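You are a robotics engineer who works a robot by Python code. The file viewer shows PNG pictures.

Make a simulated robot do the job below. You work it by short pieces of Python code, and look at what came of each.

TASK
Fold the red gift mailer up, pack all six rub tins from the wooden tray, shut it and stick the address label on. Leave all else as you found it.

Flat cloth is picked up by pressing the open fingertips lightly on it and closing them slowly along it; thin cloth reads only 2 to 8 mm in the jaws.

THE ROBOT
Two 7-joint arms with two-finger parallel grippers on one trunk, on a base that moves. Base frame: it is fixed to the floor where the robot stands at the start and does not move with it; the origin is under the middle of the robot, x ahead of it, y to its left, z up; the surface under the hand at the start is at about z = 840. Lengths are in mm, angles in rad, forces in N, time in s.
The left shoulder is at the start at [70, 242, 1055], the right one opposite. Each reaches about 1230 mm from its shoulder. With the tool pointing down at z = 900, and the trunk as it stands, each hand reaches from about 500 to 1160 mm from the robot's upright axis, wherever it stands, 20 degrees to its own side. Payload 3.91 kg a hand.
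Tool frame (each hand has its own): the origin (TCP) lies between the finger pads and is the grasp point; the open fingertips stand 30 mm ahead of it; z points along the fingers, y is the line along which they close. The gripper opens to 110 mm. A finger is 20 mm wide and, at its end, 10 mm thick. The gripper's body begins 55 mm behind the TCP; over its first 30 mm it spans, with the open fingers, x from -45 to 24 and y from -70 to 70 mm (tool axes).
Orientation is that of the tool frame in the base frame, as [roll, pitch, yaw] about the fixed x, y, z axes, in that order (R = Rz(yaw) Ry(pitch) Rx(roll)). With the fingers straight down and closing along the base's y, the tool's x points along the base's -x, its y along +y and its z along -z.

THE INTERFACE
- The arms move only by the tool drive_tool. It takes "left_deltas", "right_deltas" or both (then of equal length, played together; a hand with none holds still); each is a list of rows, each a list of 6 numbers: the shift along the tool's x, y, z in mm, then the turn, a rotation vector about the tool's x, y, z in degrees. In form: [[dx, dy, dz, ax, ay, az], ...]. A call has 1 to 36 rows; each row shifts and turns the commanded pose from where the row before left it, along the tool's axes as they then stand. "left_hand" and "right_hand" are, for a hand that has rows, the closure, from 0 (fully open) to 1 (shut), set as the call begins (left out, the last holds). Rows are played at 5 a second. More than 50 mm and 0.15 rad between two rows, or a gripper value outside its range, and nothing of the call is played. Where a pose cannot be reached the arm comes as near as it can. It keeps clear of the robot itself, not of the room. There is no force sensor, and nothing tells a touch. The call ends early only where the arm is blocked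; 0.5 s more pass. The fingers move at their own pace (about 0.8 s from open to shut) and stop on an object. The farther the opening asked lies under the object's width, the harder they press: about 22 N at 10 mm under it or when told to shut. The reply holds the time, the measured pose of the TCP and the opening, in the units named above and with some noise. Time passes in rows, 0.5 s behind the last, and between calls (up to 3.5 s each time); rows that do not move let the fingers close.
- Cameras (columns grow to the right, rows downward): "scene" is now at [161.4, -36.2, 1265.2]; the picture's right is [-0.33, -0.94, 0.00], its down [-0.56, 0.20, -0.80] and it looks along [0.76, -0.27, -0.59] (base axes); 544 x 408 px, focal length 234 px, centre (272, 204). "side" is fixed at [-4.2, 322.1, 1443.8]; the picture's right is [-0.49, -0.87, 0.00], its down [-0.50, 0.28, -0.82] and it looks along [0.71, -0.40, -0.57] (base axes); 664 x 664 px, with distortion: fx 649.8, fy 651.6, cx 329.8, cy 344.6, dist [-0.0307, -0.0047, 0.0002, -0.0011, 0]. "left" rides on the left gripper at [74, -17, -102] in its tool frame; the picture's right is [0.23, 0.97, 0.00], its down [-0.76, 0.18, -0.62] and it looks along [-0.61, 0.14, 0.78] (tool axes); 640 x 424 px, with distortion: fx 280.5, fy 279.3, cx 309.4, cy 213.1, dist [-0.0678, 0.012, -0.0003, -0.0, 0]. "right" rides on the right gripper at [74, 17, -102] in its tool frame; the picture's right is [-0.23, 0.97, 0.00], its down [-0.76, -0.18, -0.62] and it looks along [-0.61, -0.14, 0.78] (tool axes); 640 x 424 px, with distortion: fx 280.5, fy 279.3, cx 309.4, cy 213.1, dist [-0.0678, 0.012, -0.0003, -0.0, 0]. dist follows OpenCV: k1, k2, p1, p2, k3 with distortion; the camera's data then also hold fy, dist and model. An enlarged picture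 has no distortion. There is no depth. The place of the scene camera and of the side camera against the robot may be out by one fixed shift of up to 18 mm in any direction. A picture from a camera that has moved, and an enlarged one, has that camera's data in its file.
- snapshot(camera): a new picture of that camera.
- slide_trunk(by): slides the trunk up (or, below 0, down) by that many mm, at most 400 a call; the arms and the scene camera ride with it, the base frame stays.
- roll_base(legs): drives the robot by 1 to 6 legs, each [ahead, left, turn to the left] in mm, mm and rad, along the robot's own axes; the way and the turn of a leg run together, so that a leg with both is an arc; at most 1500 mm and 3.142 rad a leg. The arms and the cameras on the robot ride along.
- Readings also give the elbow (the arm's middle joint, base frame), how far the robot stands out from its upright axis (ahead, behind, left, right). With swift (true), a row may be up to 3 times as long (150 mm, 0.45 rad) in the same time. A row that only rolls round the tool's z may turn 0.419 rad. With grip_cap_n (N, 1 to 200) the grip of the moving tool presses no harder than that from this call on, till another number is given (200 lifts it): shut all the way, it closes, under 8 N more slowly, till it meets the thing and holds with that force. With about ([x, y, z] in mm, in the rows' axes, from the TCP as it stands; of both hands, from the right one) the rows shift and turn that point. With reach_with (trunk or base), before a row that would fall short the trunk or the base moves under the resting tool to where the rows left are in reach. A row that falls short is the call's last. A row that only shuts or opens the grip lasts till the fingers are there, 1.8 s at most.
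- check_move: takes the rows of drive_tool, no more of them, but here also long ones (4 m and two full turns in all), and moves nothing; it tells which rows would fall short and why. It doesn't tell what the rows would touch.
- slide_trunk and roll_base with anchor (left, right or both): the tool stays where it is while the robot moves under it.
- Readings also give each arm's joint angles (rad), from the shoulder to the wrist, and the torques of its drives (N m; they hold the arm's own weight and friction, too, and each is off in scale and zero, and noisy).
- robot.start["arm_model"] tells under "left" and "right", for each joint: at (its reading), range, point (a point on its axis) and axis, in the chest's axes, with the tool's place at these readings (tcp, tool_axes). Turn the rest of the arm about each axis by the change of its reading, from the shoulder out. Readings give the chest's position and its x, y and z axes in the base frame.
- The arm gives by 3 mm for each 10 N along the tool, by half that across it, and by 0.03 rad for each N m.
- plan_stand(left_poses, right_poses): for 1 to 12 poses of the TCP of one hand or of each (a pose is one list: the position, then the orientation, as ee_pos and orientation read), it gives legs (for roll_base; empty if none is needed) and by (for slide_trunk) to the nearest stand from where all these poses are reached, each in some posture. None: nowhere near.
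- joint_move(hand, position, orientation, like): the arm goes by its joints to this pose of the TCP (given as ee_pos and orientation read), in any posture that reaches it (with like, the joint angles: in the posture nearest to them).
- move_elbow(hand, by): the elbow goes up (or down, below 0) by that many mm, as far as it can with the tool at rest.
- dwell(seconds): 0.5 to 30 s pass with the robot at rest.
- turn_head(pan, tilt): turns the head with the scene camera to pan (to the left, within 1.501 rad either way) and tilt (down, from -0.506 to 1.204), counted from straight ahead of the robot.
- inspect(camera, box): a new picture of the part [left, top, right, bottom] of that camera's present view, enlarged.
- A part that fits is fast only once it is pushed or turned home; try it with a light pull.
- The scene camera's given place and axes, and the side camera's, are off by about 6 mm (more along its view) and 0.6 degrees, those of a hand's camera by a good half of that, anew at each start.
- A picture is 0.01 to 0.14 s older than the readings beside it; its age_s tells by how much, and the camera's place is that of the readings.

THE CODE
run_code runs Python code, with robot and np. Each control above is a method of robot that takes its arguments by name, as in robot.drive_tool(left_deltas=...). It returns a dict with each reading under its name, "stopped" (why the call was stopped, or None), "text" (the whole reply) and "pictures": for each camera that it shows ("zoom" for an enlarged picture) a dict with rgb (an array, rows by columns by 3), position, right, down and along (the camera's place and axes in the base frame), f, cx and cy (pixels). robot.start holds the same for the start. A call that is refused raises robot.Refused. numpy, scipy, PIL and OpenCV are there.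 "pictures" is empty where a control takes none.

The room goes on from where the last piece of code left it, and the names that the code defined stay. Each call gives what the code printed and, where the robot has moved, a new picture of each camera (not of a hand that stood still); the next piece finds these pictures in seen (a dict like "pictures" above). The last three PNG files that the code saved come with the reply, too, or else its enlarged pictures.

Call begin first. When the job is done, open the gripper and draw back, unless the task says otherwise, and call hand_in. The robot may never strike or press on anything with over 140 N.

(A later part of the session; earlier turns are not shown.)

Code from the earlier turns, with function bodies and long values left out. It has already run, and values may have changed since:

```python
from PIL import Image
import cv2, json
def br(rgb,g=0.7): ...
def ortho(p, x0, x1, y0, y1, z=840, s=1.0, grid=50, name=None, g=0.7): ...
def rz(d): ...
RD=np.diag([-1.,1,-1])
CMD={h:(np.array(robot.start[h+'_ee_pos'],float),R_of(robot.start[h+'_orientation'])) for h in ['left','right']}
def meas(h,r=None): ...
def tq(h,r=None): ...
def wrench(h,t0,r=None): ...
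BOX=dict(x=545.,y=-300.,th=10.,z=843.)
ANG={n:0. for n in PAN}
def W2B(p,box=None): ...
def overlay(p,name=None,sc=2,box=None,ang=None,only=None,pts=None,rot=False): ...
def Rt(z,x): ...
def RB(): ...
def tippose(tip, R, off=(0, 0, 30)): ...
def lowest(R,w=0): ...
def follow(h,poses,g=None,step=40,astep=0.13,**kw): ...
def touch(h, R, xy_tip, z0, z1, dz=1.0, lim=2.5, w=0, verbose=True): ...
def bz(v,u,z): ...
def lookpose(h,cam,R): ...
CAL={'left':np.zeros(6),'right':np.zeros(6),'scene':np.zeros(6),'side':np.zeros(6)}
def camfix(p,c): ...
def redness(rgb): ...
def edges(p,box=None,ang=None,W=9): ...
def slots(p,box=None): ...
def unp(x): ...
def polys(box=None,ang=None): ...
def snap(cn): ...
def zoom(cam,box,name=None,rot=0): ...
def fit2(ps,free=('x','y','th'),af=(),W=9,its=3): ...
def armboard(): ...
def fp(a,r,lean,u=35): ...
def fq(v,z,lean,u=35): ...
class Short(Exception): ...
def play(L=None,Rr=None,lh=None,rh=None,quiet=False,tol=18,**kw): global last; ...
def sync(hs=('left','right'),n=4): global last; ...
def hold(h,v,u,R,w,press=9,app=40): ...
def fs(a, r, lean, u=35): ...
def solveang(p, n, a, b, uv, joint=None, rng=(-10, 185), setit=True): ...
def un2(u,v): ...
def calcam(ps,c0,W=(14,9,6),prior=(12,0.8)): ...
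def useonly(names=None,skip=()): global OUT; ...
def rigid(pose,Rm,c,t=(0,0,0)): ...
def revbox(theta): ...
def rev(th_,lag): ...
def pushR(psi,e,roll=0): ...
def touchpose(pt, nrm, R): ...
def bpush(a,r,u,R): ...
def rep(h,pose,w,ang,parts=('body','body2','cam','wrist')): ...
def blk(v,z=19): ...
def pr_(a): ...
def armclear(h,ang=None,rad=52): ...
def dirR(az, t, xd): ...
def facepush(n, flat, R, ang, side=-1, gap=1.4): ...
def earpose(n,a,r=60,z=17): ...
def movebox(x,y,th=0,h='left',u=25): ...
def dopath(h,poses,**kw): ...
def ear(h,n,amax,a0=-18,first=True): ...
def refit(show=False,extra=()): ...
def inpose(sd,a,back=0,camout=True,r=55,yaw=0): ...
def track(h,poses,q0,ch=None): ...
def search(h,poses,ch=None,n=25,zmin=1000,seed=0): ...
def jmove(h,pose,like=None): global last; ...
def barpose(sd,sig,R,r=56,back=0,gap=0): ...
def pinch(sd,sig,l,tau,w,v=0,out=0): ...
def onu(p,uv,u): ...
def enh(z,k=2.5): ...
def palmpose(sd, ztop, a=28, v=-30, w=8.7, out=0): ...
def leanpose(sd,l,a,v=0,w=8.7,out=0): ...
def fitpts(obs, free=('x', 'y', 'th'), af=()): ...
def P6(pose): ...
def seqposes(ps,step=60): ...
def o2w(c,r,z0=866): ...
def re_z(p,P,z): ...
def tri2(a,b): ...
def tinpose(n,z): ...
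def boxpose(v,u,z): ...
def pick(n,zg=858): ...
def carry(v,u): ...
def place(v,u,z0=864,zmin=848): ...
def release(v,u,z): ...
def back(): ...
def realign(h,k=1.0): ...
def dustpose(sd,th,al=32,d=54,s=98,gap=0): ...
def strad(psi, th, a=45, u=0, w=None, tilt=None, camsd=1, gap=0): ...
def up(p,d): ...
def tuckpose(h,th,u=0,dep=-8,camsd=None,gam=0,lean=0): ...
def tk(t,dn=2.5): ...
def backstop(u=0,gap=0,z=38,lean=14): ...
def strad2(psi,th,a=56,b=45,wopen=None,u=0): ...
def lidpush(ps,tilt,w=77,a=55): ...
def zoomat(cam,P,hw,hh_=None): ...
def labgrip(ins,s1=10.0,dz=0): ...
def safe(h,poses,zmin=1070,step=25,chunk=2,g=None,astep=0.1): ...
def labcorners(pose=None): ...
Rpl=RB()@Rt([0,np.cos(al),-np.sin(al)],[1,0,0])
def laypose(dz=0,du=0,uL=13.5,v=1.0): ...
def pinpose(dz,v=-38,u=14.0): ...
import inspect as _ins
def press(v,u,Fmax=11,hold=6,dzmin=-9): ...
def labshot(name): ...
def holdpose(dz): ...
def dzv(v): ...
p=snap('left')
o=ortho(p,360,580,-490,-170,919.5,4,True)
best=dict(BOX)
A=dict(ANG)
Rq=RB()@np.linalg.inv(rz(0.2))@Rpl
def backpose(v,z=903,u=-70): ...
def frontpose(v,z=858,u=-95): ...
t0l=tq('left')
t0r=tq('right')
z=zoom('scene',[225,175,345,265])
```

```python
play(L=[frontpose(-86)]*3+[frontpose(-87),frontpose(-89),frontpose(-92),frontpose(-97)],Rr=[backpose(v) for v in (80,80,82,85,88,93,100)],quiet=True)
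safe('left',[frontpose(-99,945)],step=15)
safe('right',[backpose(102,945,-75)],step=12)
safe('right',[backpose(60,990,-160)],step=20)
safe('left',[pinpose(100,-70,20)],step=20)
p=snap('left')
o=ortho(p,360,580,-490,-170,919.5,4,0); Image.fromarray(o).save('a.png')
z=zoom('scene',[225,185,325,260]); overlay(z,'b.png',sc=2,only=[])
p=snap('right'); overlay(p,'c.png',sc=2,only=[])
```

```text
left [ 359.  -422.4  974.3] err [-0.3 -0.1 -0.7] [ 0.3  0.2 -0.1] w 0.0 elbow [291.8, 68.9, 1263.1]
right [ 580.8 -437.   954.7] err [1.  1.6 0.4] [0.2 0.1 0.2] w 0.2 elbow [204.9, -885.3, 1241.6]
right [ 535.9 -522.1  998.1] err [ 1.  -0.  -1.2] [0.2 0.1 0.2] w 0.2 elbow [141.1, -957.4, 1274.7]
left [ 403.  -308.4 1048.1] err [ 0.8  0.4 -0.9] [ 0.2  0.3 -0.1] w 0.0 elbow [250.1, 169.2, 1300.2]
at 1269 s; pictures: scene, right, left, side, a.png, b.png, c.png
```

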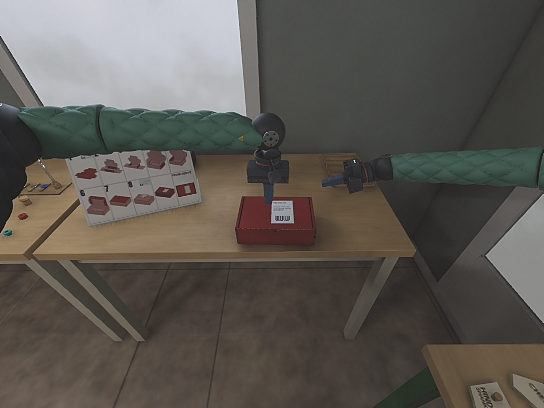

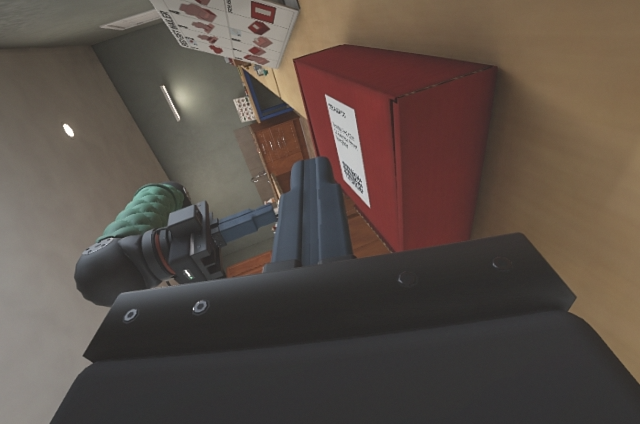

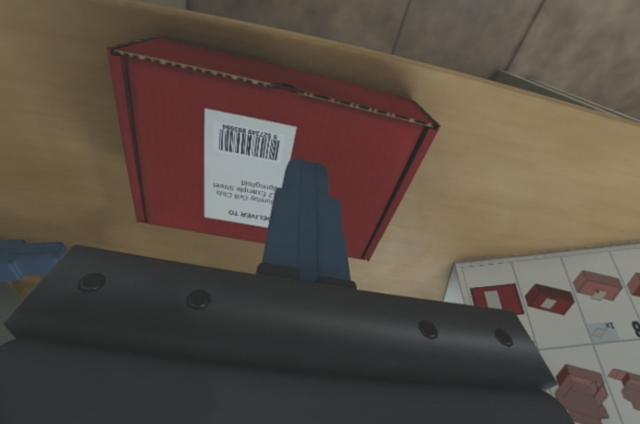

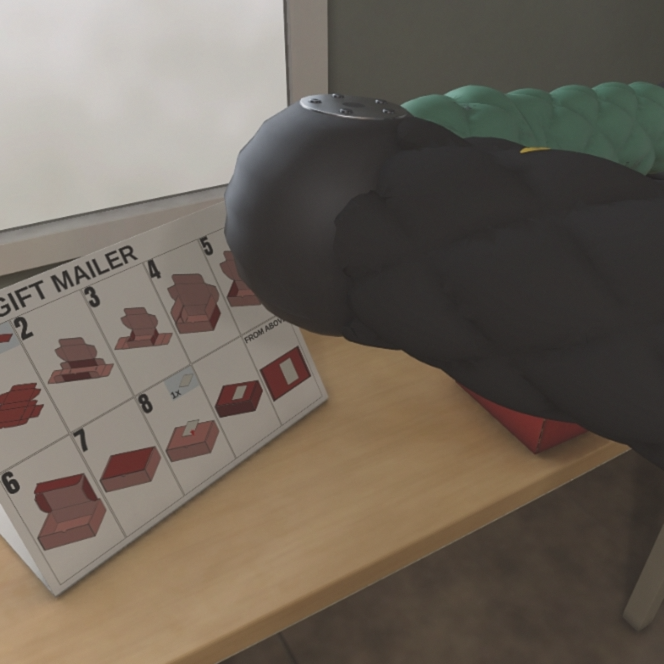

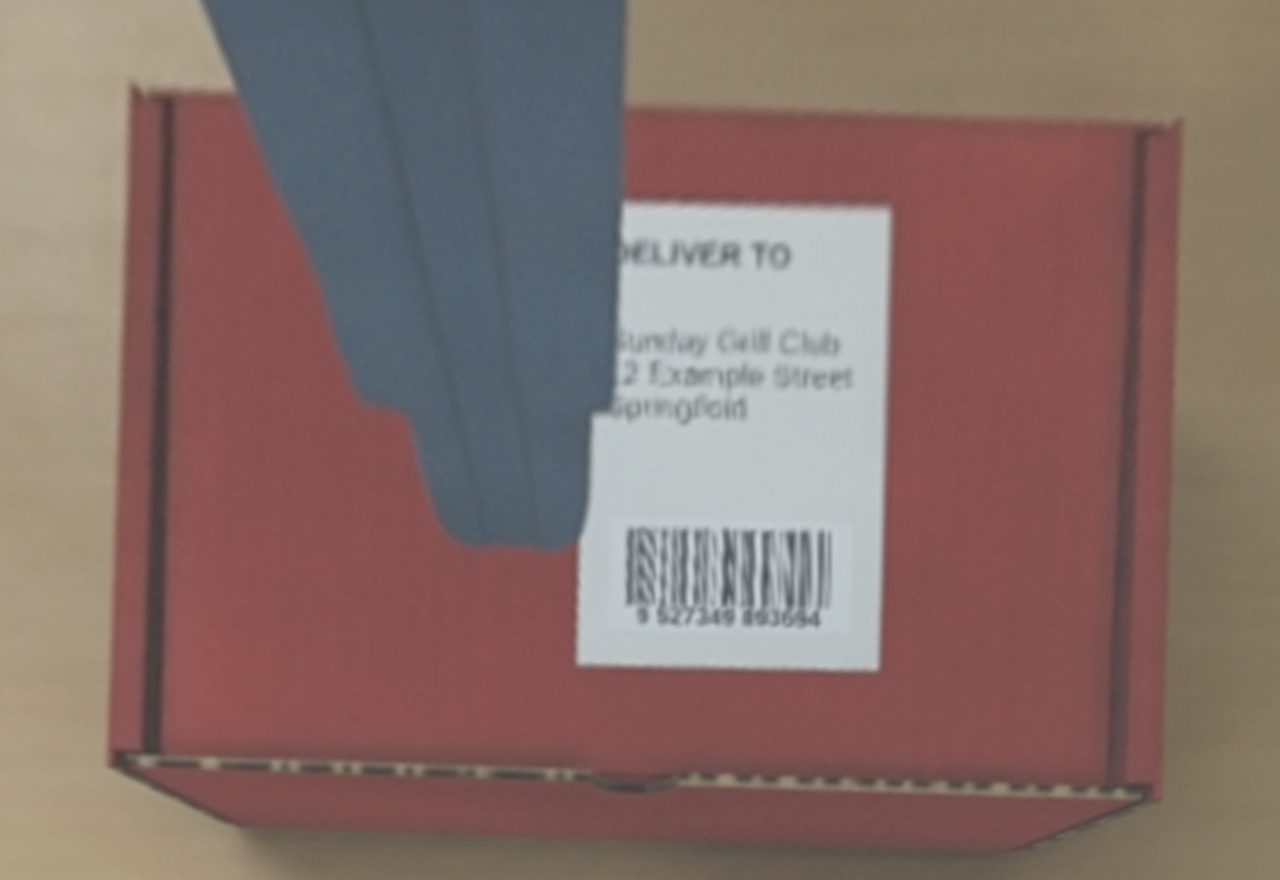

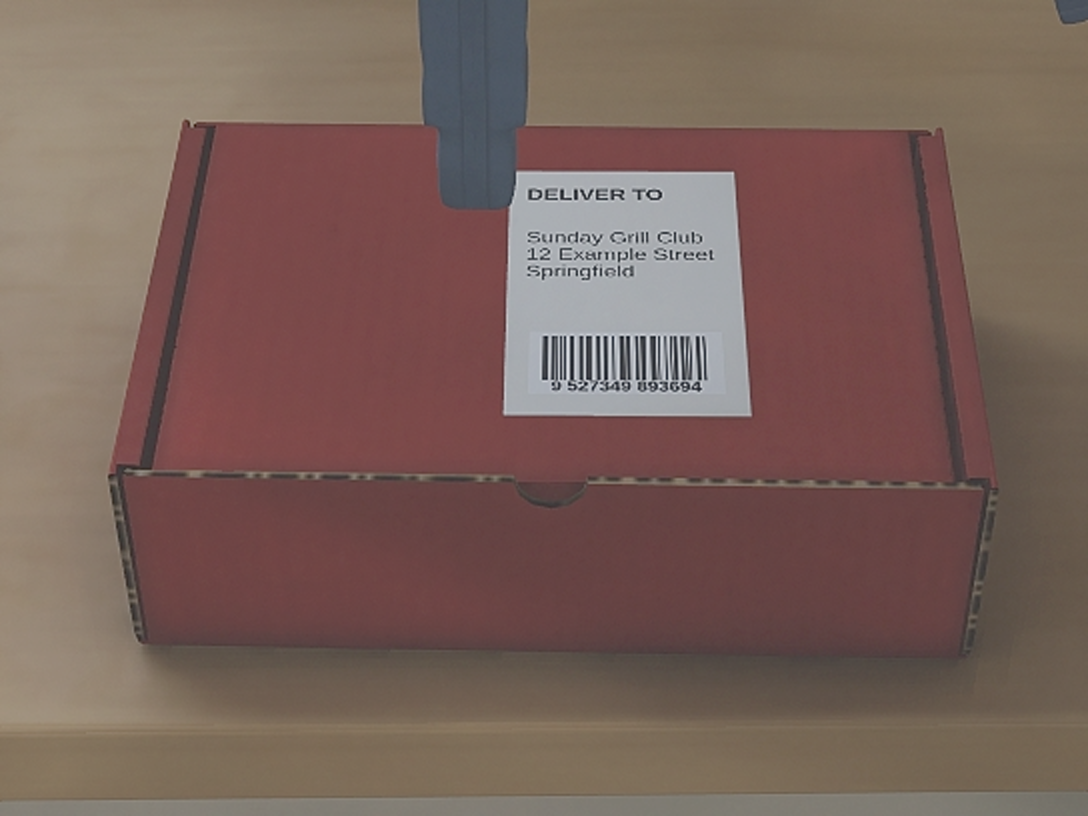

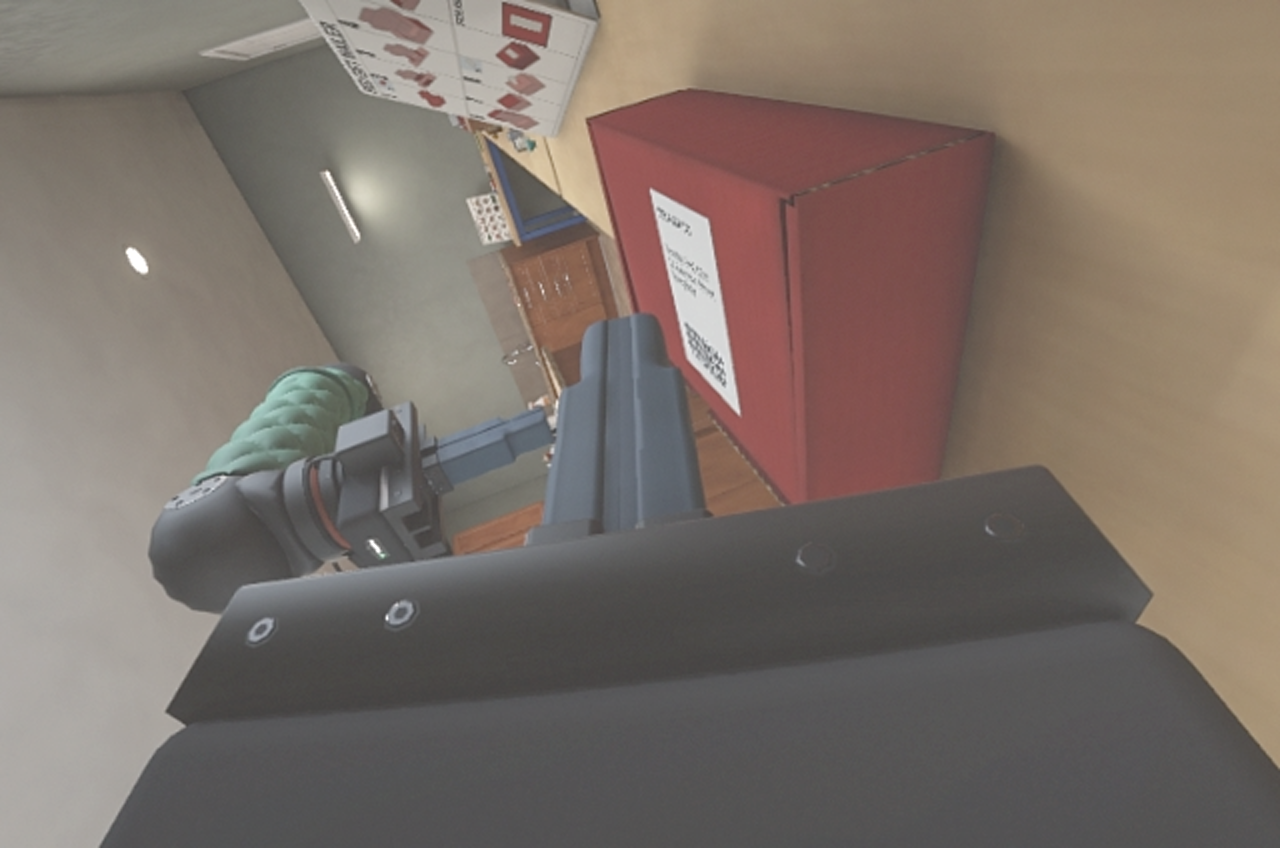

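```python
BOX.update(x=469.3,y=-331.3,th=-1.9)
safe('left',[pinpose(30,-55,0)],step=20)
press(-55,0,Fmax=8,hold=4,dzmin=-7)
safe('left',[pinpose(60,-55,0)],step=15)
safe('left',[(np.array([380.,-170,1120]),RD)],step=25)
safe('right',[(np.array([480.,-560,1100]),Rq)],step=25)
play(L=[CMD['left']]*5,Rr=[CMD['right']]*5,lh=0.0,rh=0.0)
last=robot.dwell(seconds=10)
z=zoom('scene',[225,185,325,260]); overlay(z,'a.png',sc=2,only=[])
p=snap('scene'); Image.fromarray(cv2.resize(br(p['rgb']),None,fx=2,fy=2,interpolation=cv2.INTER_CUBIC)).save('b.png')
Image.fromarray(cv2.resize(br(robot.start['pictures']['scene']['rgb']),None,fx=2,fy=2,interpolation=cv2.INTER_CUBIC)).save('c.png')
```

```text
left [ 414.6 -330.6  978.4] err [ 0.3 -1.1 -0.6] [ 0.2  0.3 -0.2] w 0.0 elbow [259.3, 141.9, 1260.5]
left [ 415.3 -329.7  956.2] err [ 1.  -0.2 -0.8] [ 0.2  0.3 -0.2] w 0.0 elbow [261.8, 141.8, 1250.4]
(-55, 0) [(np.float64(1.0), np.float64(919.0), np.float64(0.0)), (np.float64(-1.0), np.float64(917.1), np.float64(-0.2)), (np.float64(-3.0), np.float64(916.6), np.float64(3.9)), (np.float64(-5.0), np.float64(916.5), np.float64(7.9)), (np.float64(-7.0), np.float64(916.3), np.float64(13.5))] [-2.   1.3 13.3]
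left [ 415.4 -331.1 1008.6] err [ 1.1 -1.6 -0.4] [ 0.3  0.3 -0.2] w 0.0 elbow [260.3, 146.1, 1273.7]
left [ 381.  -170.3 1120. ] err [ 1.  -0.3  0. ] [ 0.1 -0.  -0.3] w 0.0 elbow [163.4, 284.3, 1318.6]
right [ 480.3 -561.  1099.7] err [ 0.3 -1.  -0.3] [0.2 0.1 0.1] w 0.2 elbow [69.4, -1013.0, 1309.5]
left [ 382.5 -170.7 1119.3] err [ 2.5 -0.7 -0.7] [ 0.1 -0.1 -0.3] w 110.0
right [ 479.8 -559.4 1099.1] err [-0.2  0.6 -0.9] [0.4 0.3 0.1] w 110.1
at 1297 s; pictures: scene, right, left, side, a.png, b.png, c.png
```

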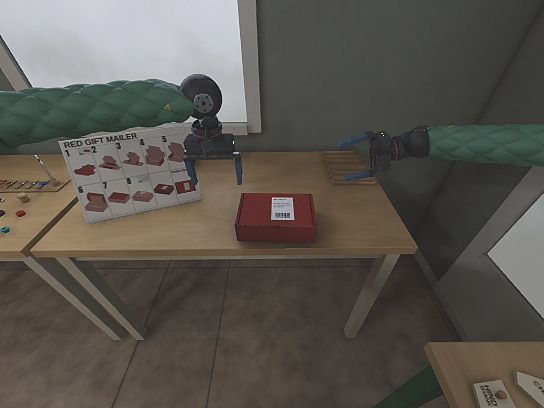

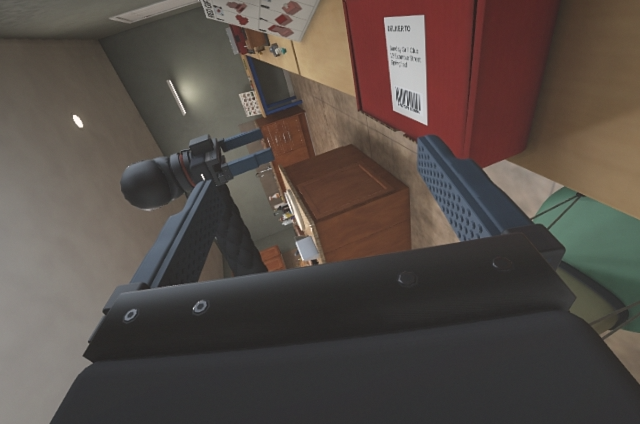

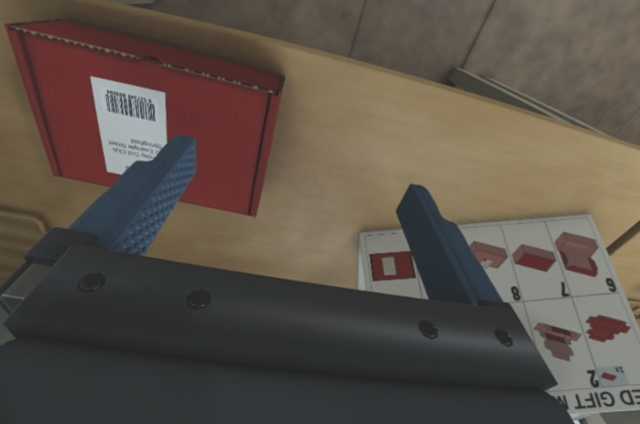

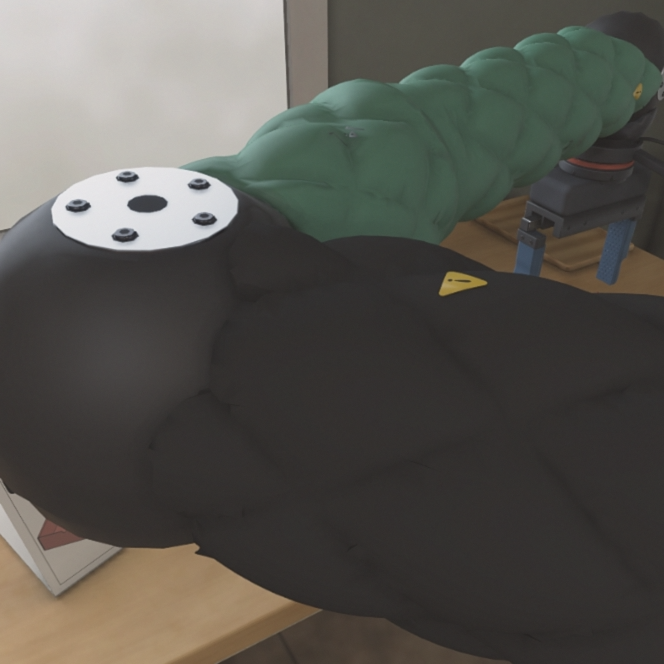

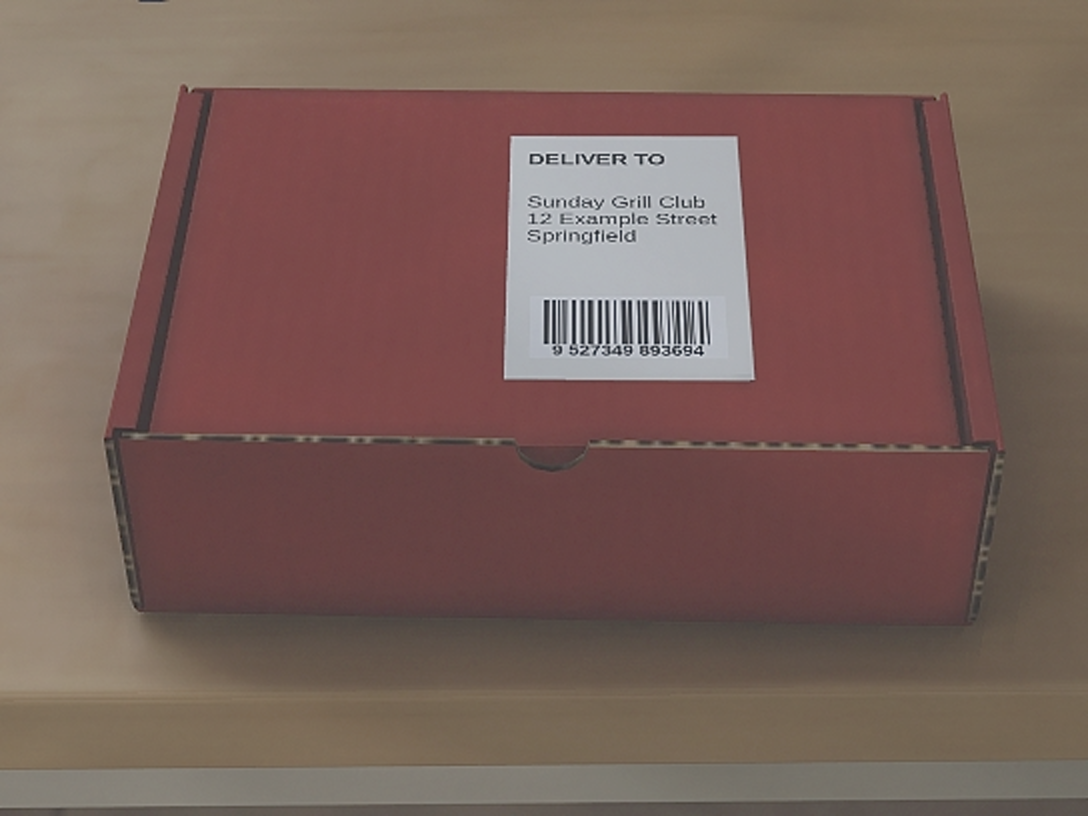

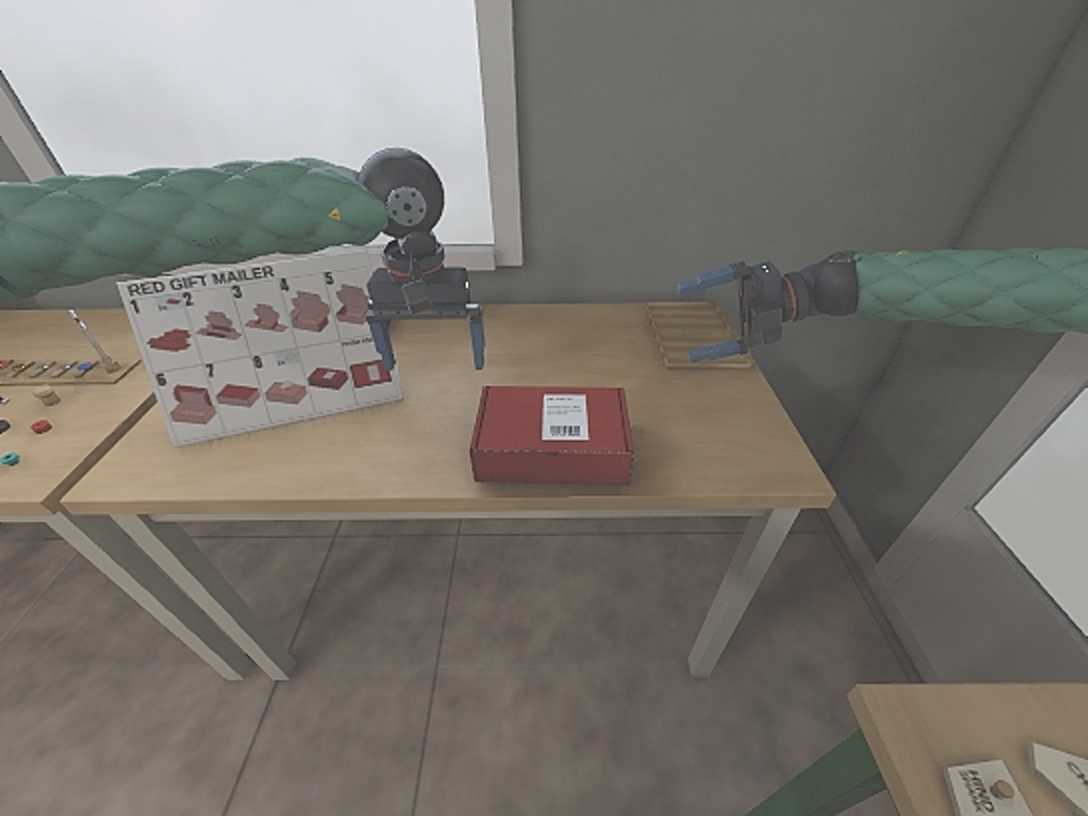

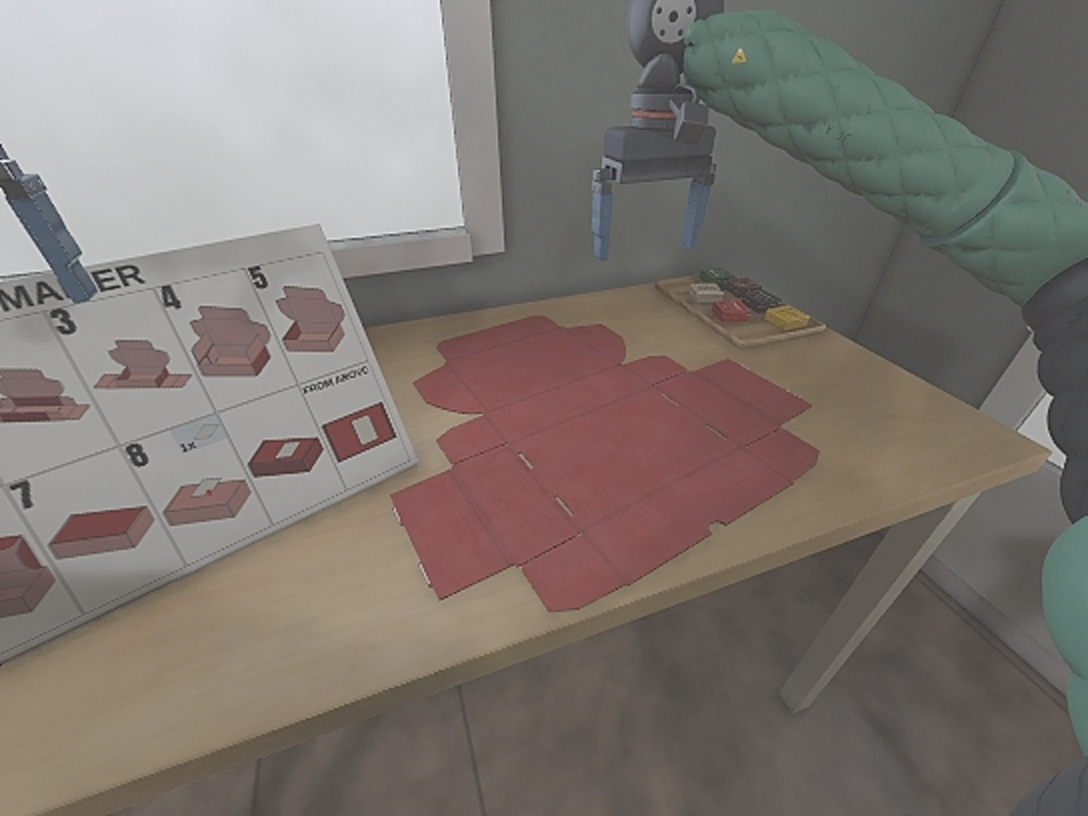

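```python
last=robot.dwell(seconds=20)
p0=robot.start['pictures']['scene']; 
try: p0=camfix(p0,CAL['scene'])
except Exception as e: print(e)
p1=snap('scene')
o0=ortho(p0,330,1100,-850,420,841,0.85,100); o1=ortho(p1,330,1100,-850,420,841,0.85,100)
Image.fromarray(np.vstack([o0,o1])).save('a.png')
z=zoom('scene',[225,180,325,255]); overlay(z,'b.png',sc=2,only=[])
print(last['left_width'],last['right_width'],meas('left')[0],meas('right')[0])
```

```text
110.0 110.1 [ 382.5 -170.7 1119.4] [ 479.8 -559.5 1099.4]
at 1317 s; pictures: scene, side, a.png, b.png
```

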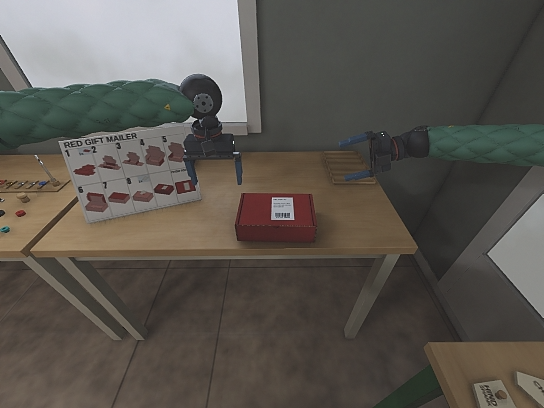

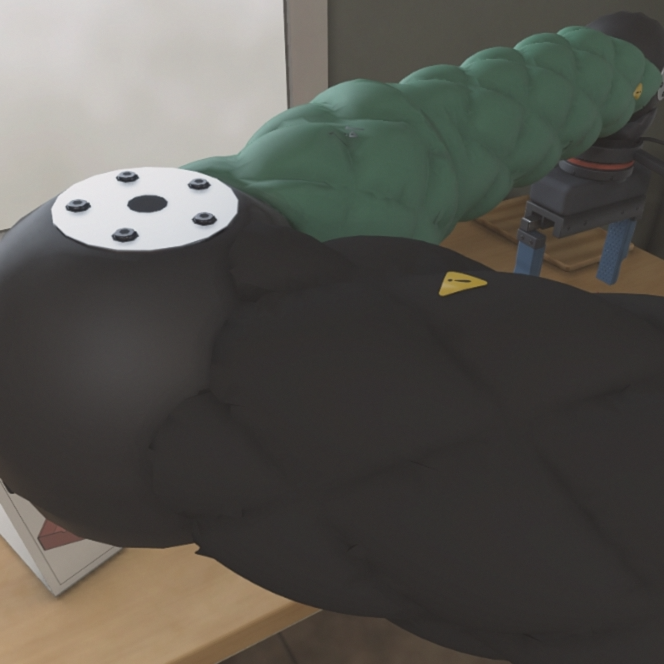

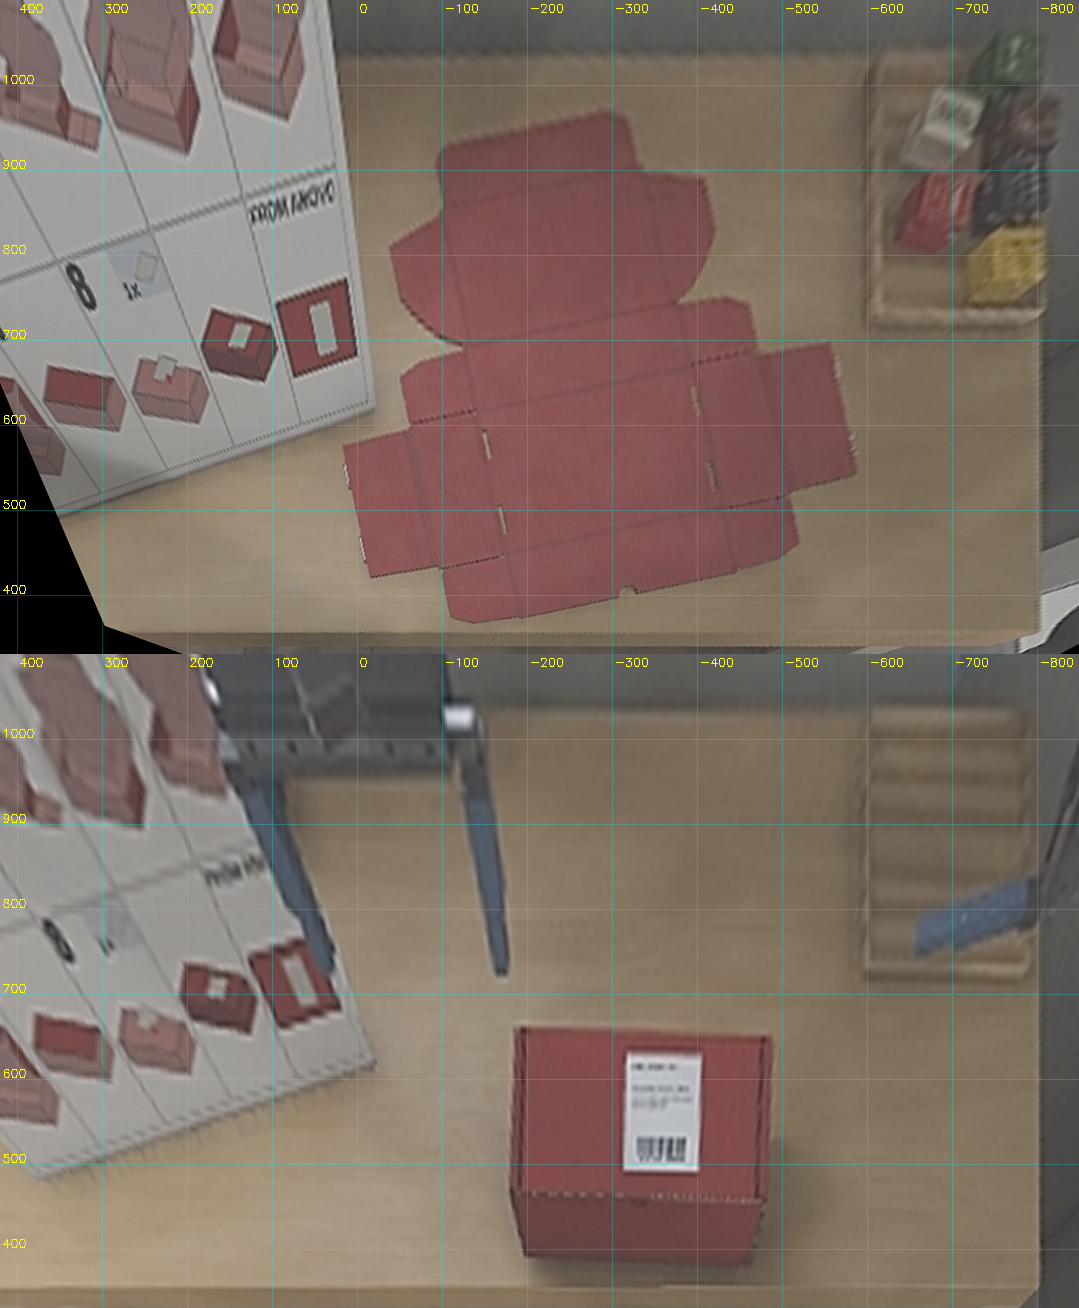

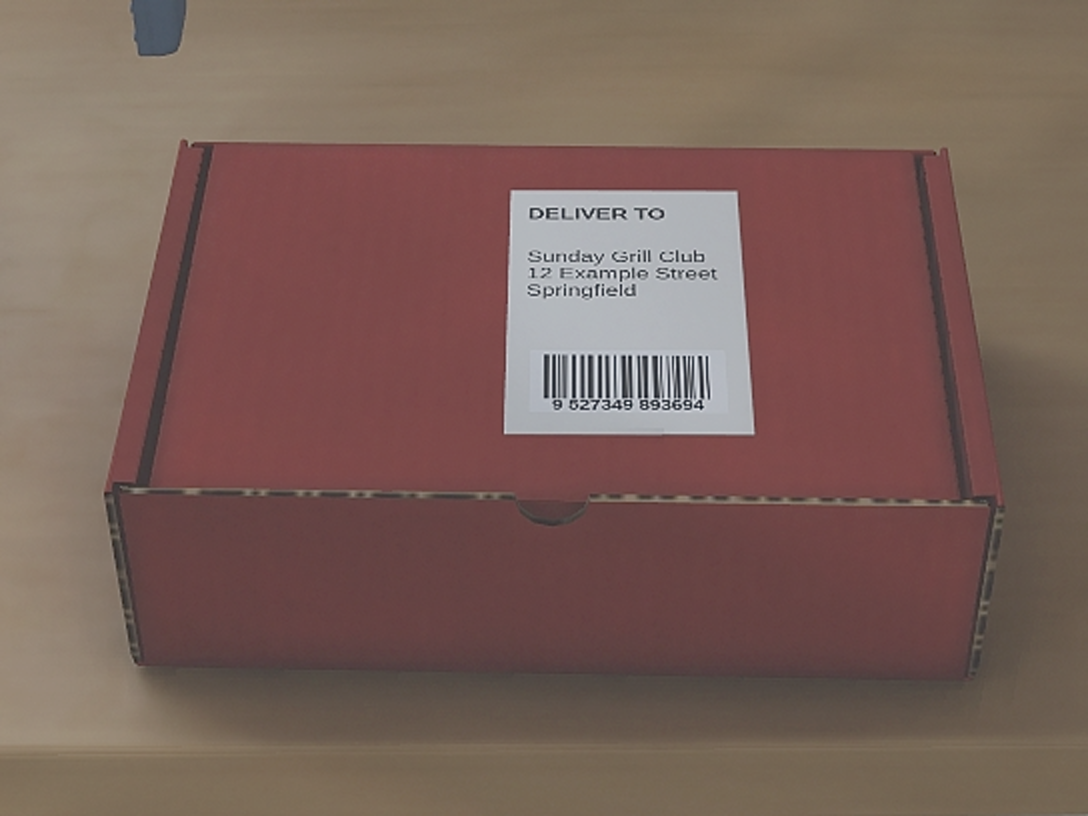

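```python
safe('left',[frontpose(-98,1000,0)],step=25)
safe('left',[frontpose(-98,945,0)],step=15)
safe('left',[frontpose(-98,858,0)],step=12)
t0l=tq('left')
P0=frontpose(-88,858,0)
safe('left',[P0],step=3,chunk=6)
for k in range(1,5):
    safe('left',[(P0[0]+np.array([23.0,6.0,0])*k,P0[1])],step=3,chunk=12); print(wrench('left',t0l))
z=zoom('scene',[215,165,335,255]); overlay(z,'b.png',sc=2,only=[])
```

```text
left [ 362.3 -328.3 1029.2] err [ 0.9 -0.6 -0.8] [ 0.1 -0.2 -0.2] w 110.0 elbow [252.2, 163.4, 1266.3]
left [ 362.2 -328.4  972.9] err [ 0.8 -0.7 -2.1] [ 0.1 -0.  -0.3] w 110.0 elbow [251.1, 160.0, 1240.1]
left [ 362.2 -329.6  886.9] err [ 0.8 -1.9 -1.1] [ 0.2 -0.  -0.3] w 110.0 elbow [253.2, 151.3, 1190.4]
left [ 373.3 -328.   888.7] err [1.9 0.1 0.7] [ 0.2 -0.1 -0.3] w 110.0 elbow [252.5, 150.3, 1189.3]
left [ 395.2 -323.   887.7] err [ 0.8 -0.9 -0.3] [ 0.2 -0.1 -0.3] w 110.0 elbow [253.6, 148.8, 1191.0]
[-0.5 -0.  -1.4]
left [ 416.1 -317.5  887.7] err [-1.3 -1.4 -0.3] [ 0.1 -0.1 -0.3] w 110.0 elbow [253.3, 150.9, 1189.1]
[-1.1 -0.8 -1.4]
left [ 440.8 -312.8  887.3] err [ 0.4 -2.7 -0.7] [ 0.2 -0.2 -0.4] w 110.0 elbow [254.2, 148.2, 1188.1]
[-0.8 -0.  -2.9]
left [ 463.8 -305.2  887.7] err [ 0.4 -1.1 -0.3] [ 0.1 -0.2 -0.4] w 110.0 elbow [258.1, 143.7, 1192.1]
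[-0.5 -0.5 -4. ]
at 1336 s; pictures: scene, left, side, b.png
```

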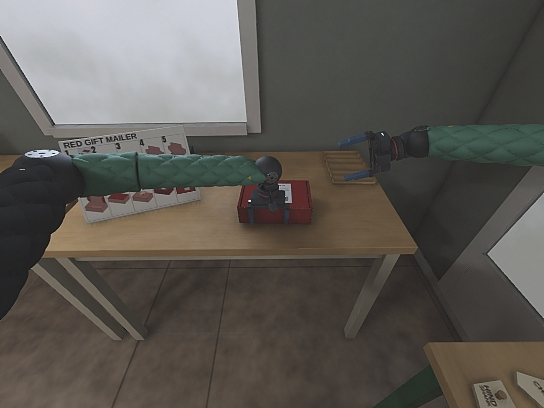

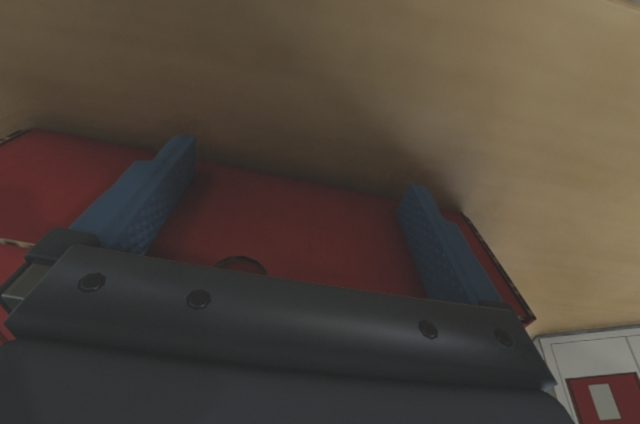

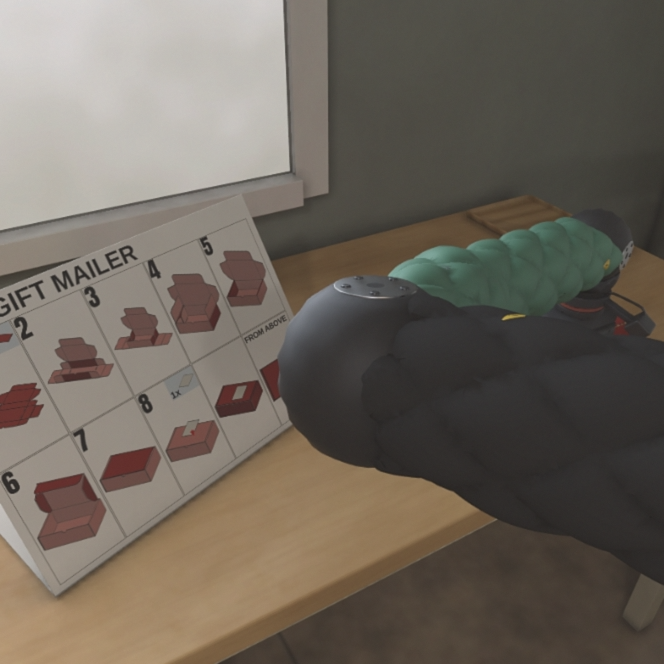

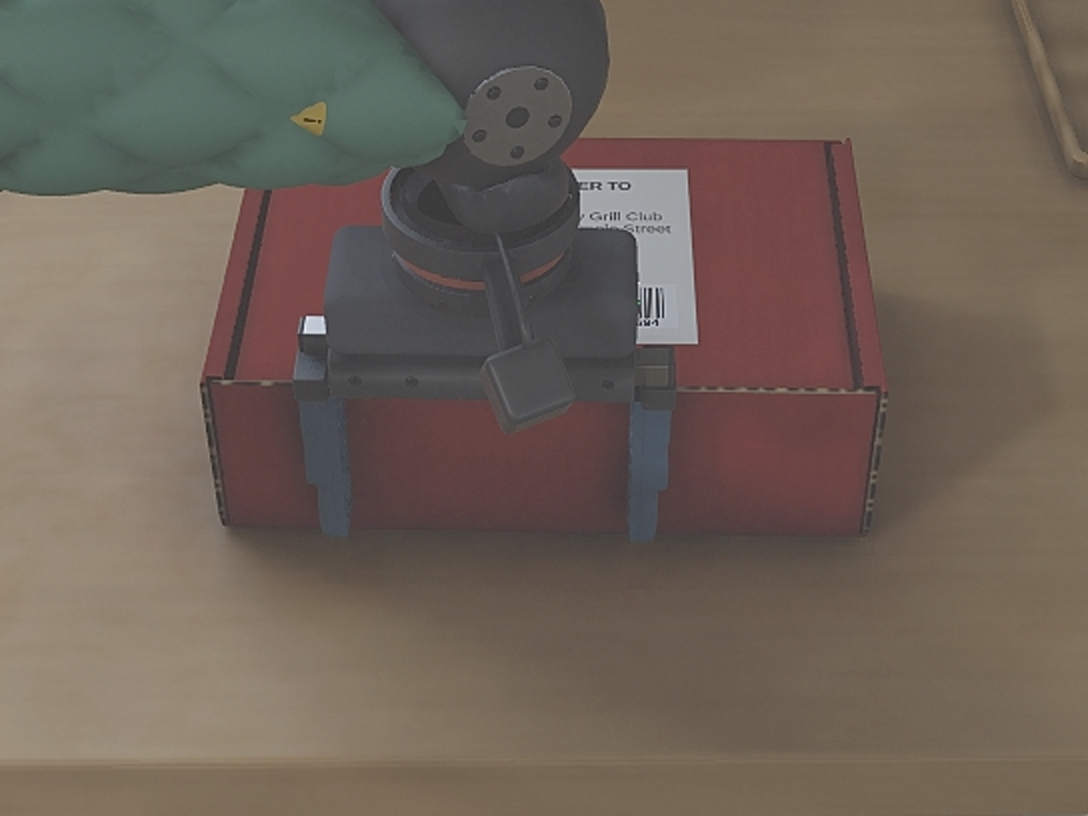

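```python
c=CMD['left']
safe('left',[(c[0]+np.array([-20.,0,0]),c[1])],step=5,chunk=6)
safe('left',[(c[0]+np.array([-25.,0,110]),c[1])],step=15,chunk=4)
safe('left',[(np.array([400.,-290,1080]),RD)],step=25)
pl=snap('left'); Image.fromarray(ortho(pl,450,670,-490,-170,919.5,4,0)).save('c.png')
safe('left',[(np.array([380.,-170,1130]),RD)],step=25)
last=robot.dwell(seconds=10)
z=zoom('scene',[230,170,320,237]); overlay(z,'b.png',sc=2,only=[])
p=snap('right'); overlay(p,'a.png',sc=2,only=[])
```

```text
left [ 442.2 -305.4  887.3] err [-1.2 -1.3 -0.7] [ 0.3 -0.1 -0.3] w 110.0 elbow [252.1, 150.7, 1189.9]
left [ 438.  -306.6  997.5] err [-0.4 -2.5 -0.5] [ 0.2 -0.1 -0.3] w 110.0 elbow [252.6, 164.8, 1240.7]
left [ 398.4 -292.8 1079.7] err [-1.6 -2.8 -0.3] [ 0.3  0.1 -0.2] w 110.0 elbow [237.4, 186.4, 1281.1]
left [ 379.6 -172.3 1129.8] err [-0.4 -2.3 -0.2] [ 0.3  0.2 -0.3] w 110.0 elbow [162.6, 286.8, 1297.1]
at 1354 s; pictures: scene, left, side, c.png, b.png, a.png
```

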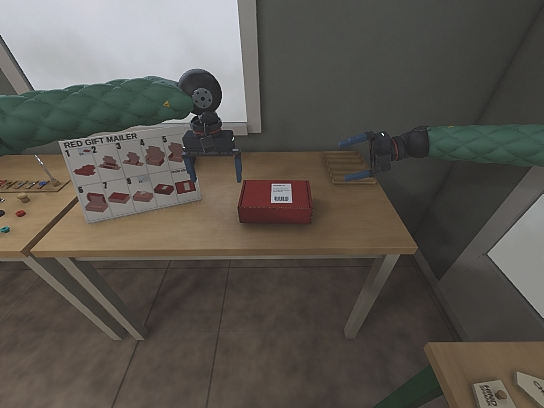

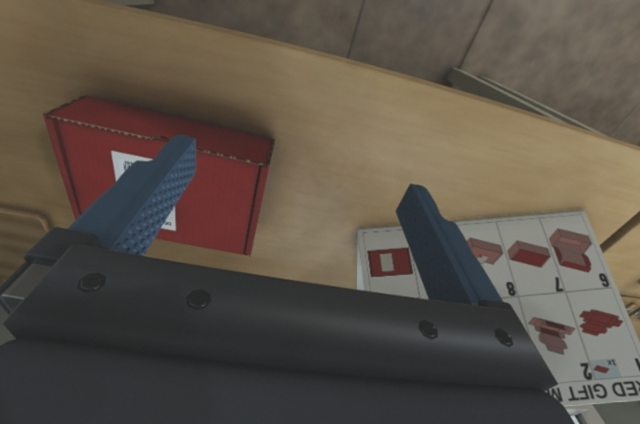

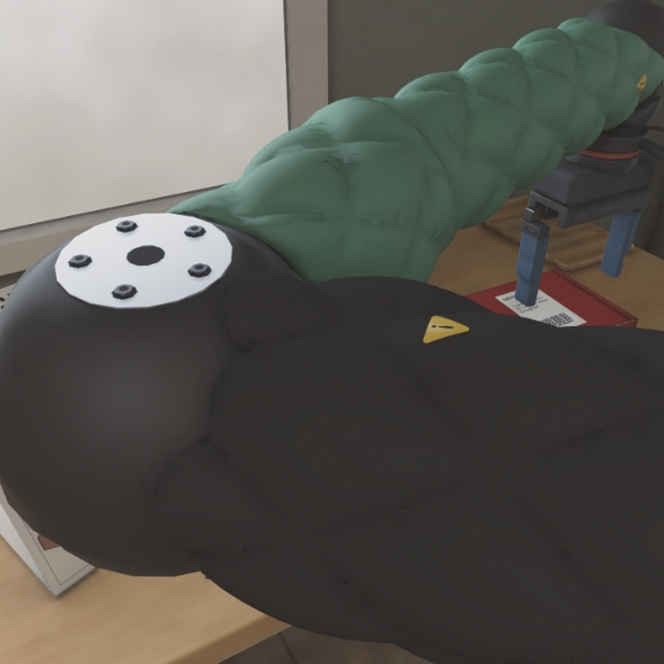

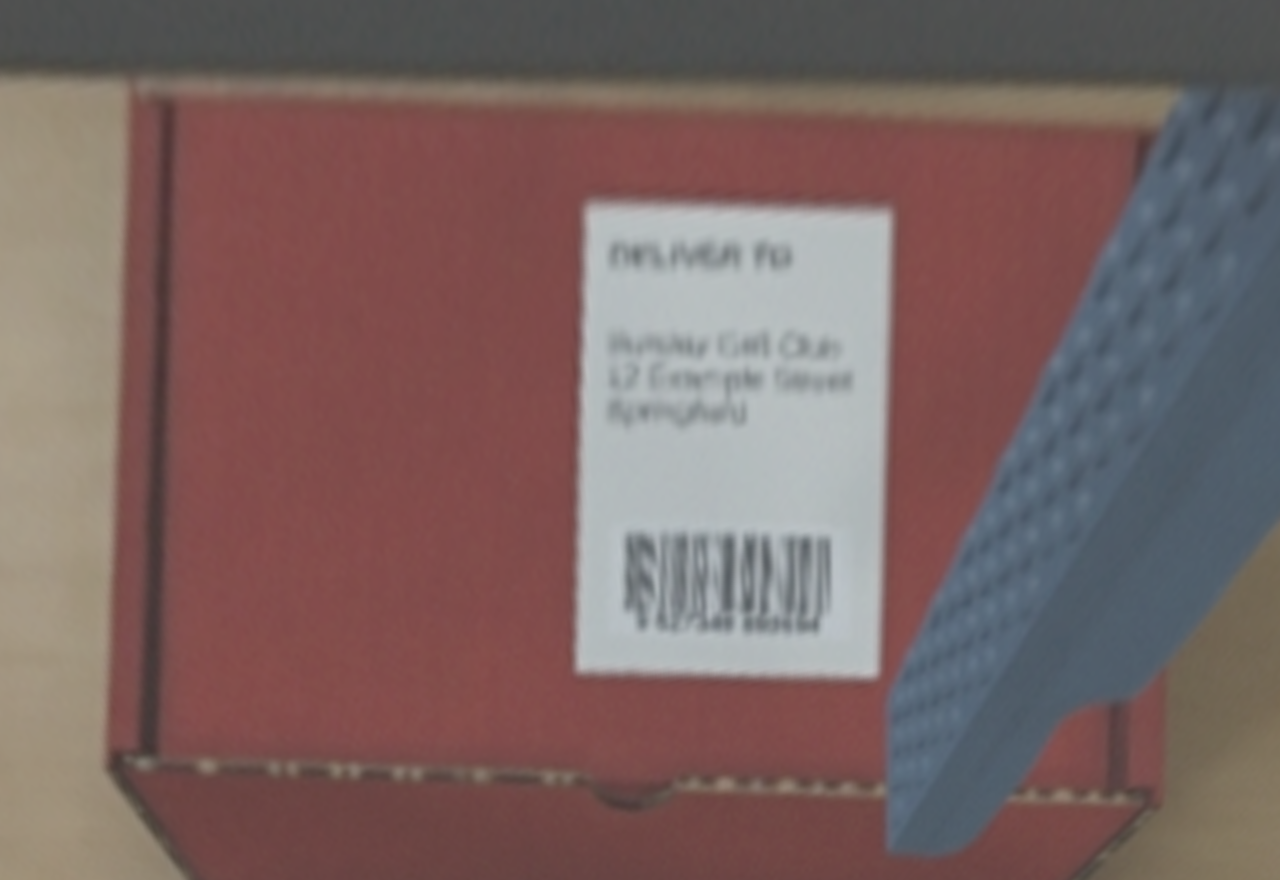

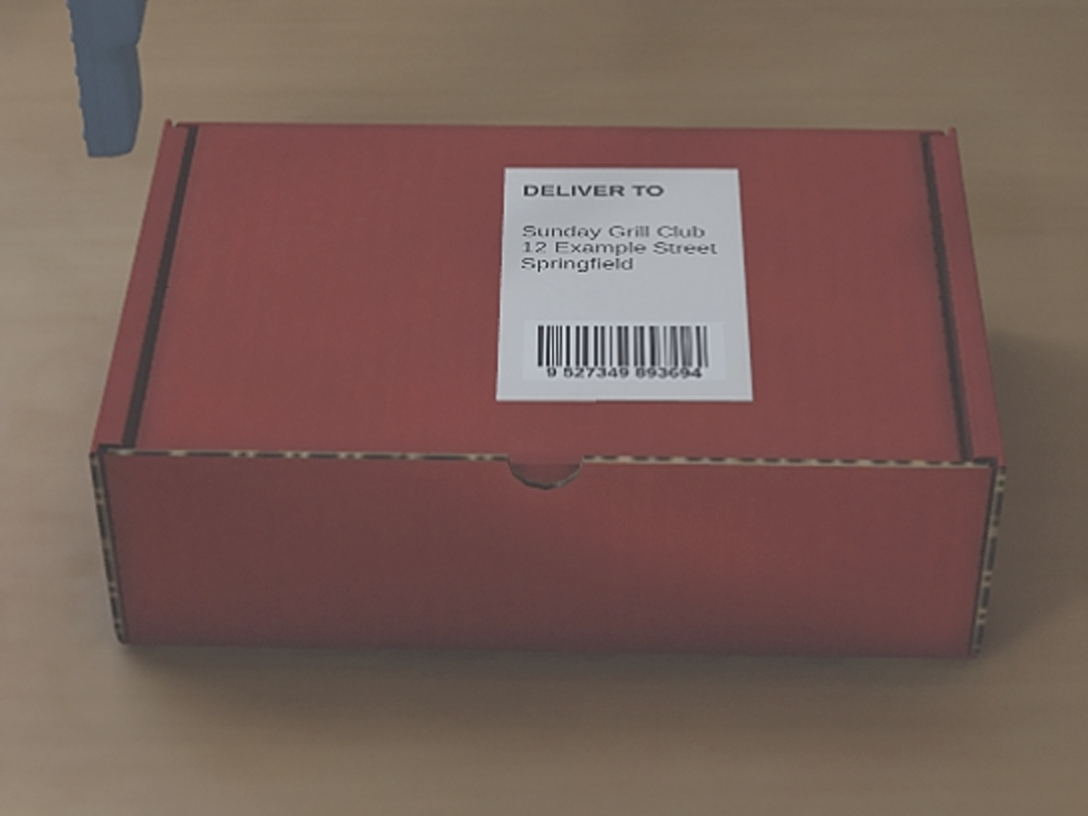

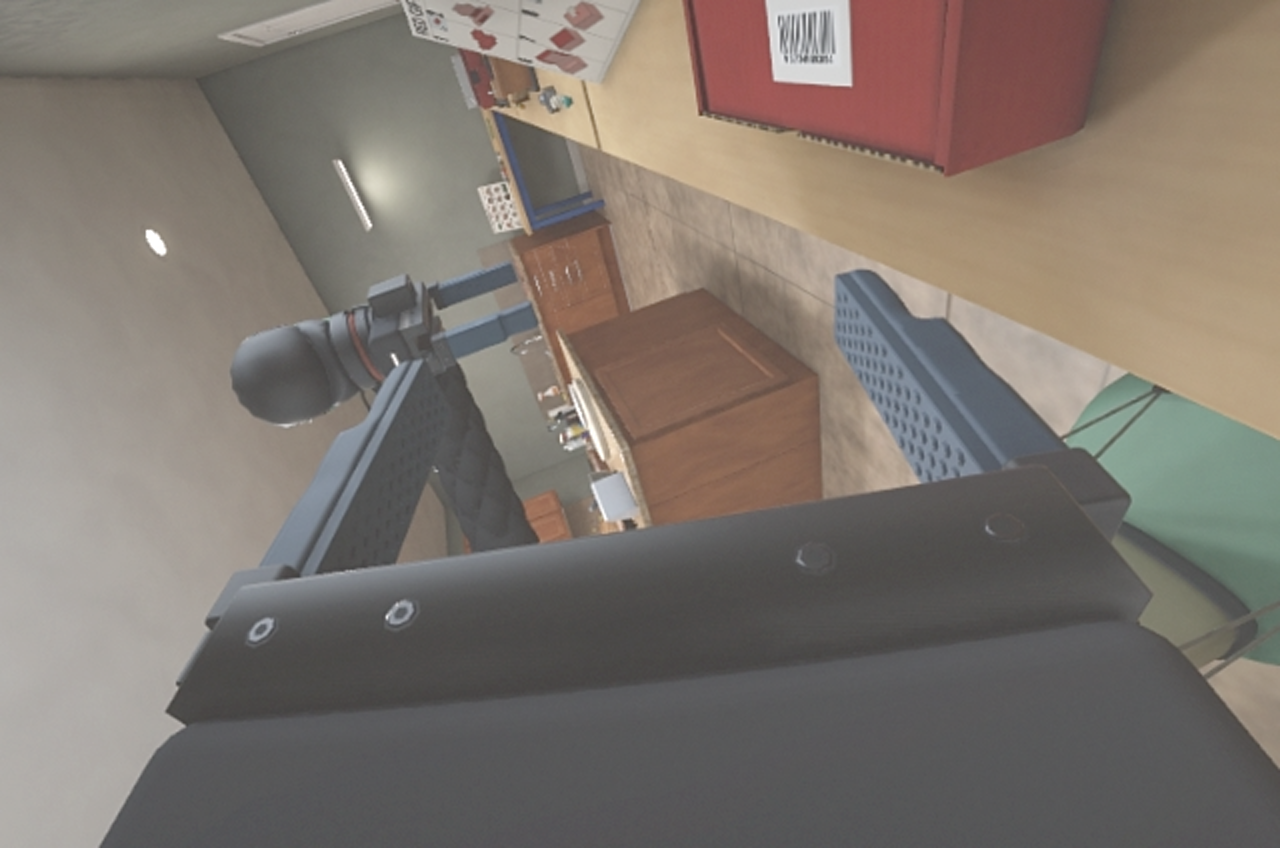

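Request:
hand_in()

```text
Handed in.
```

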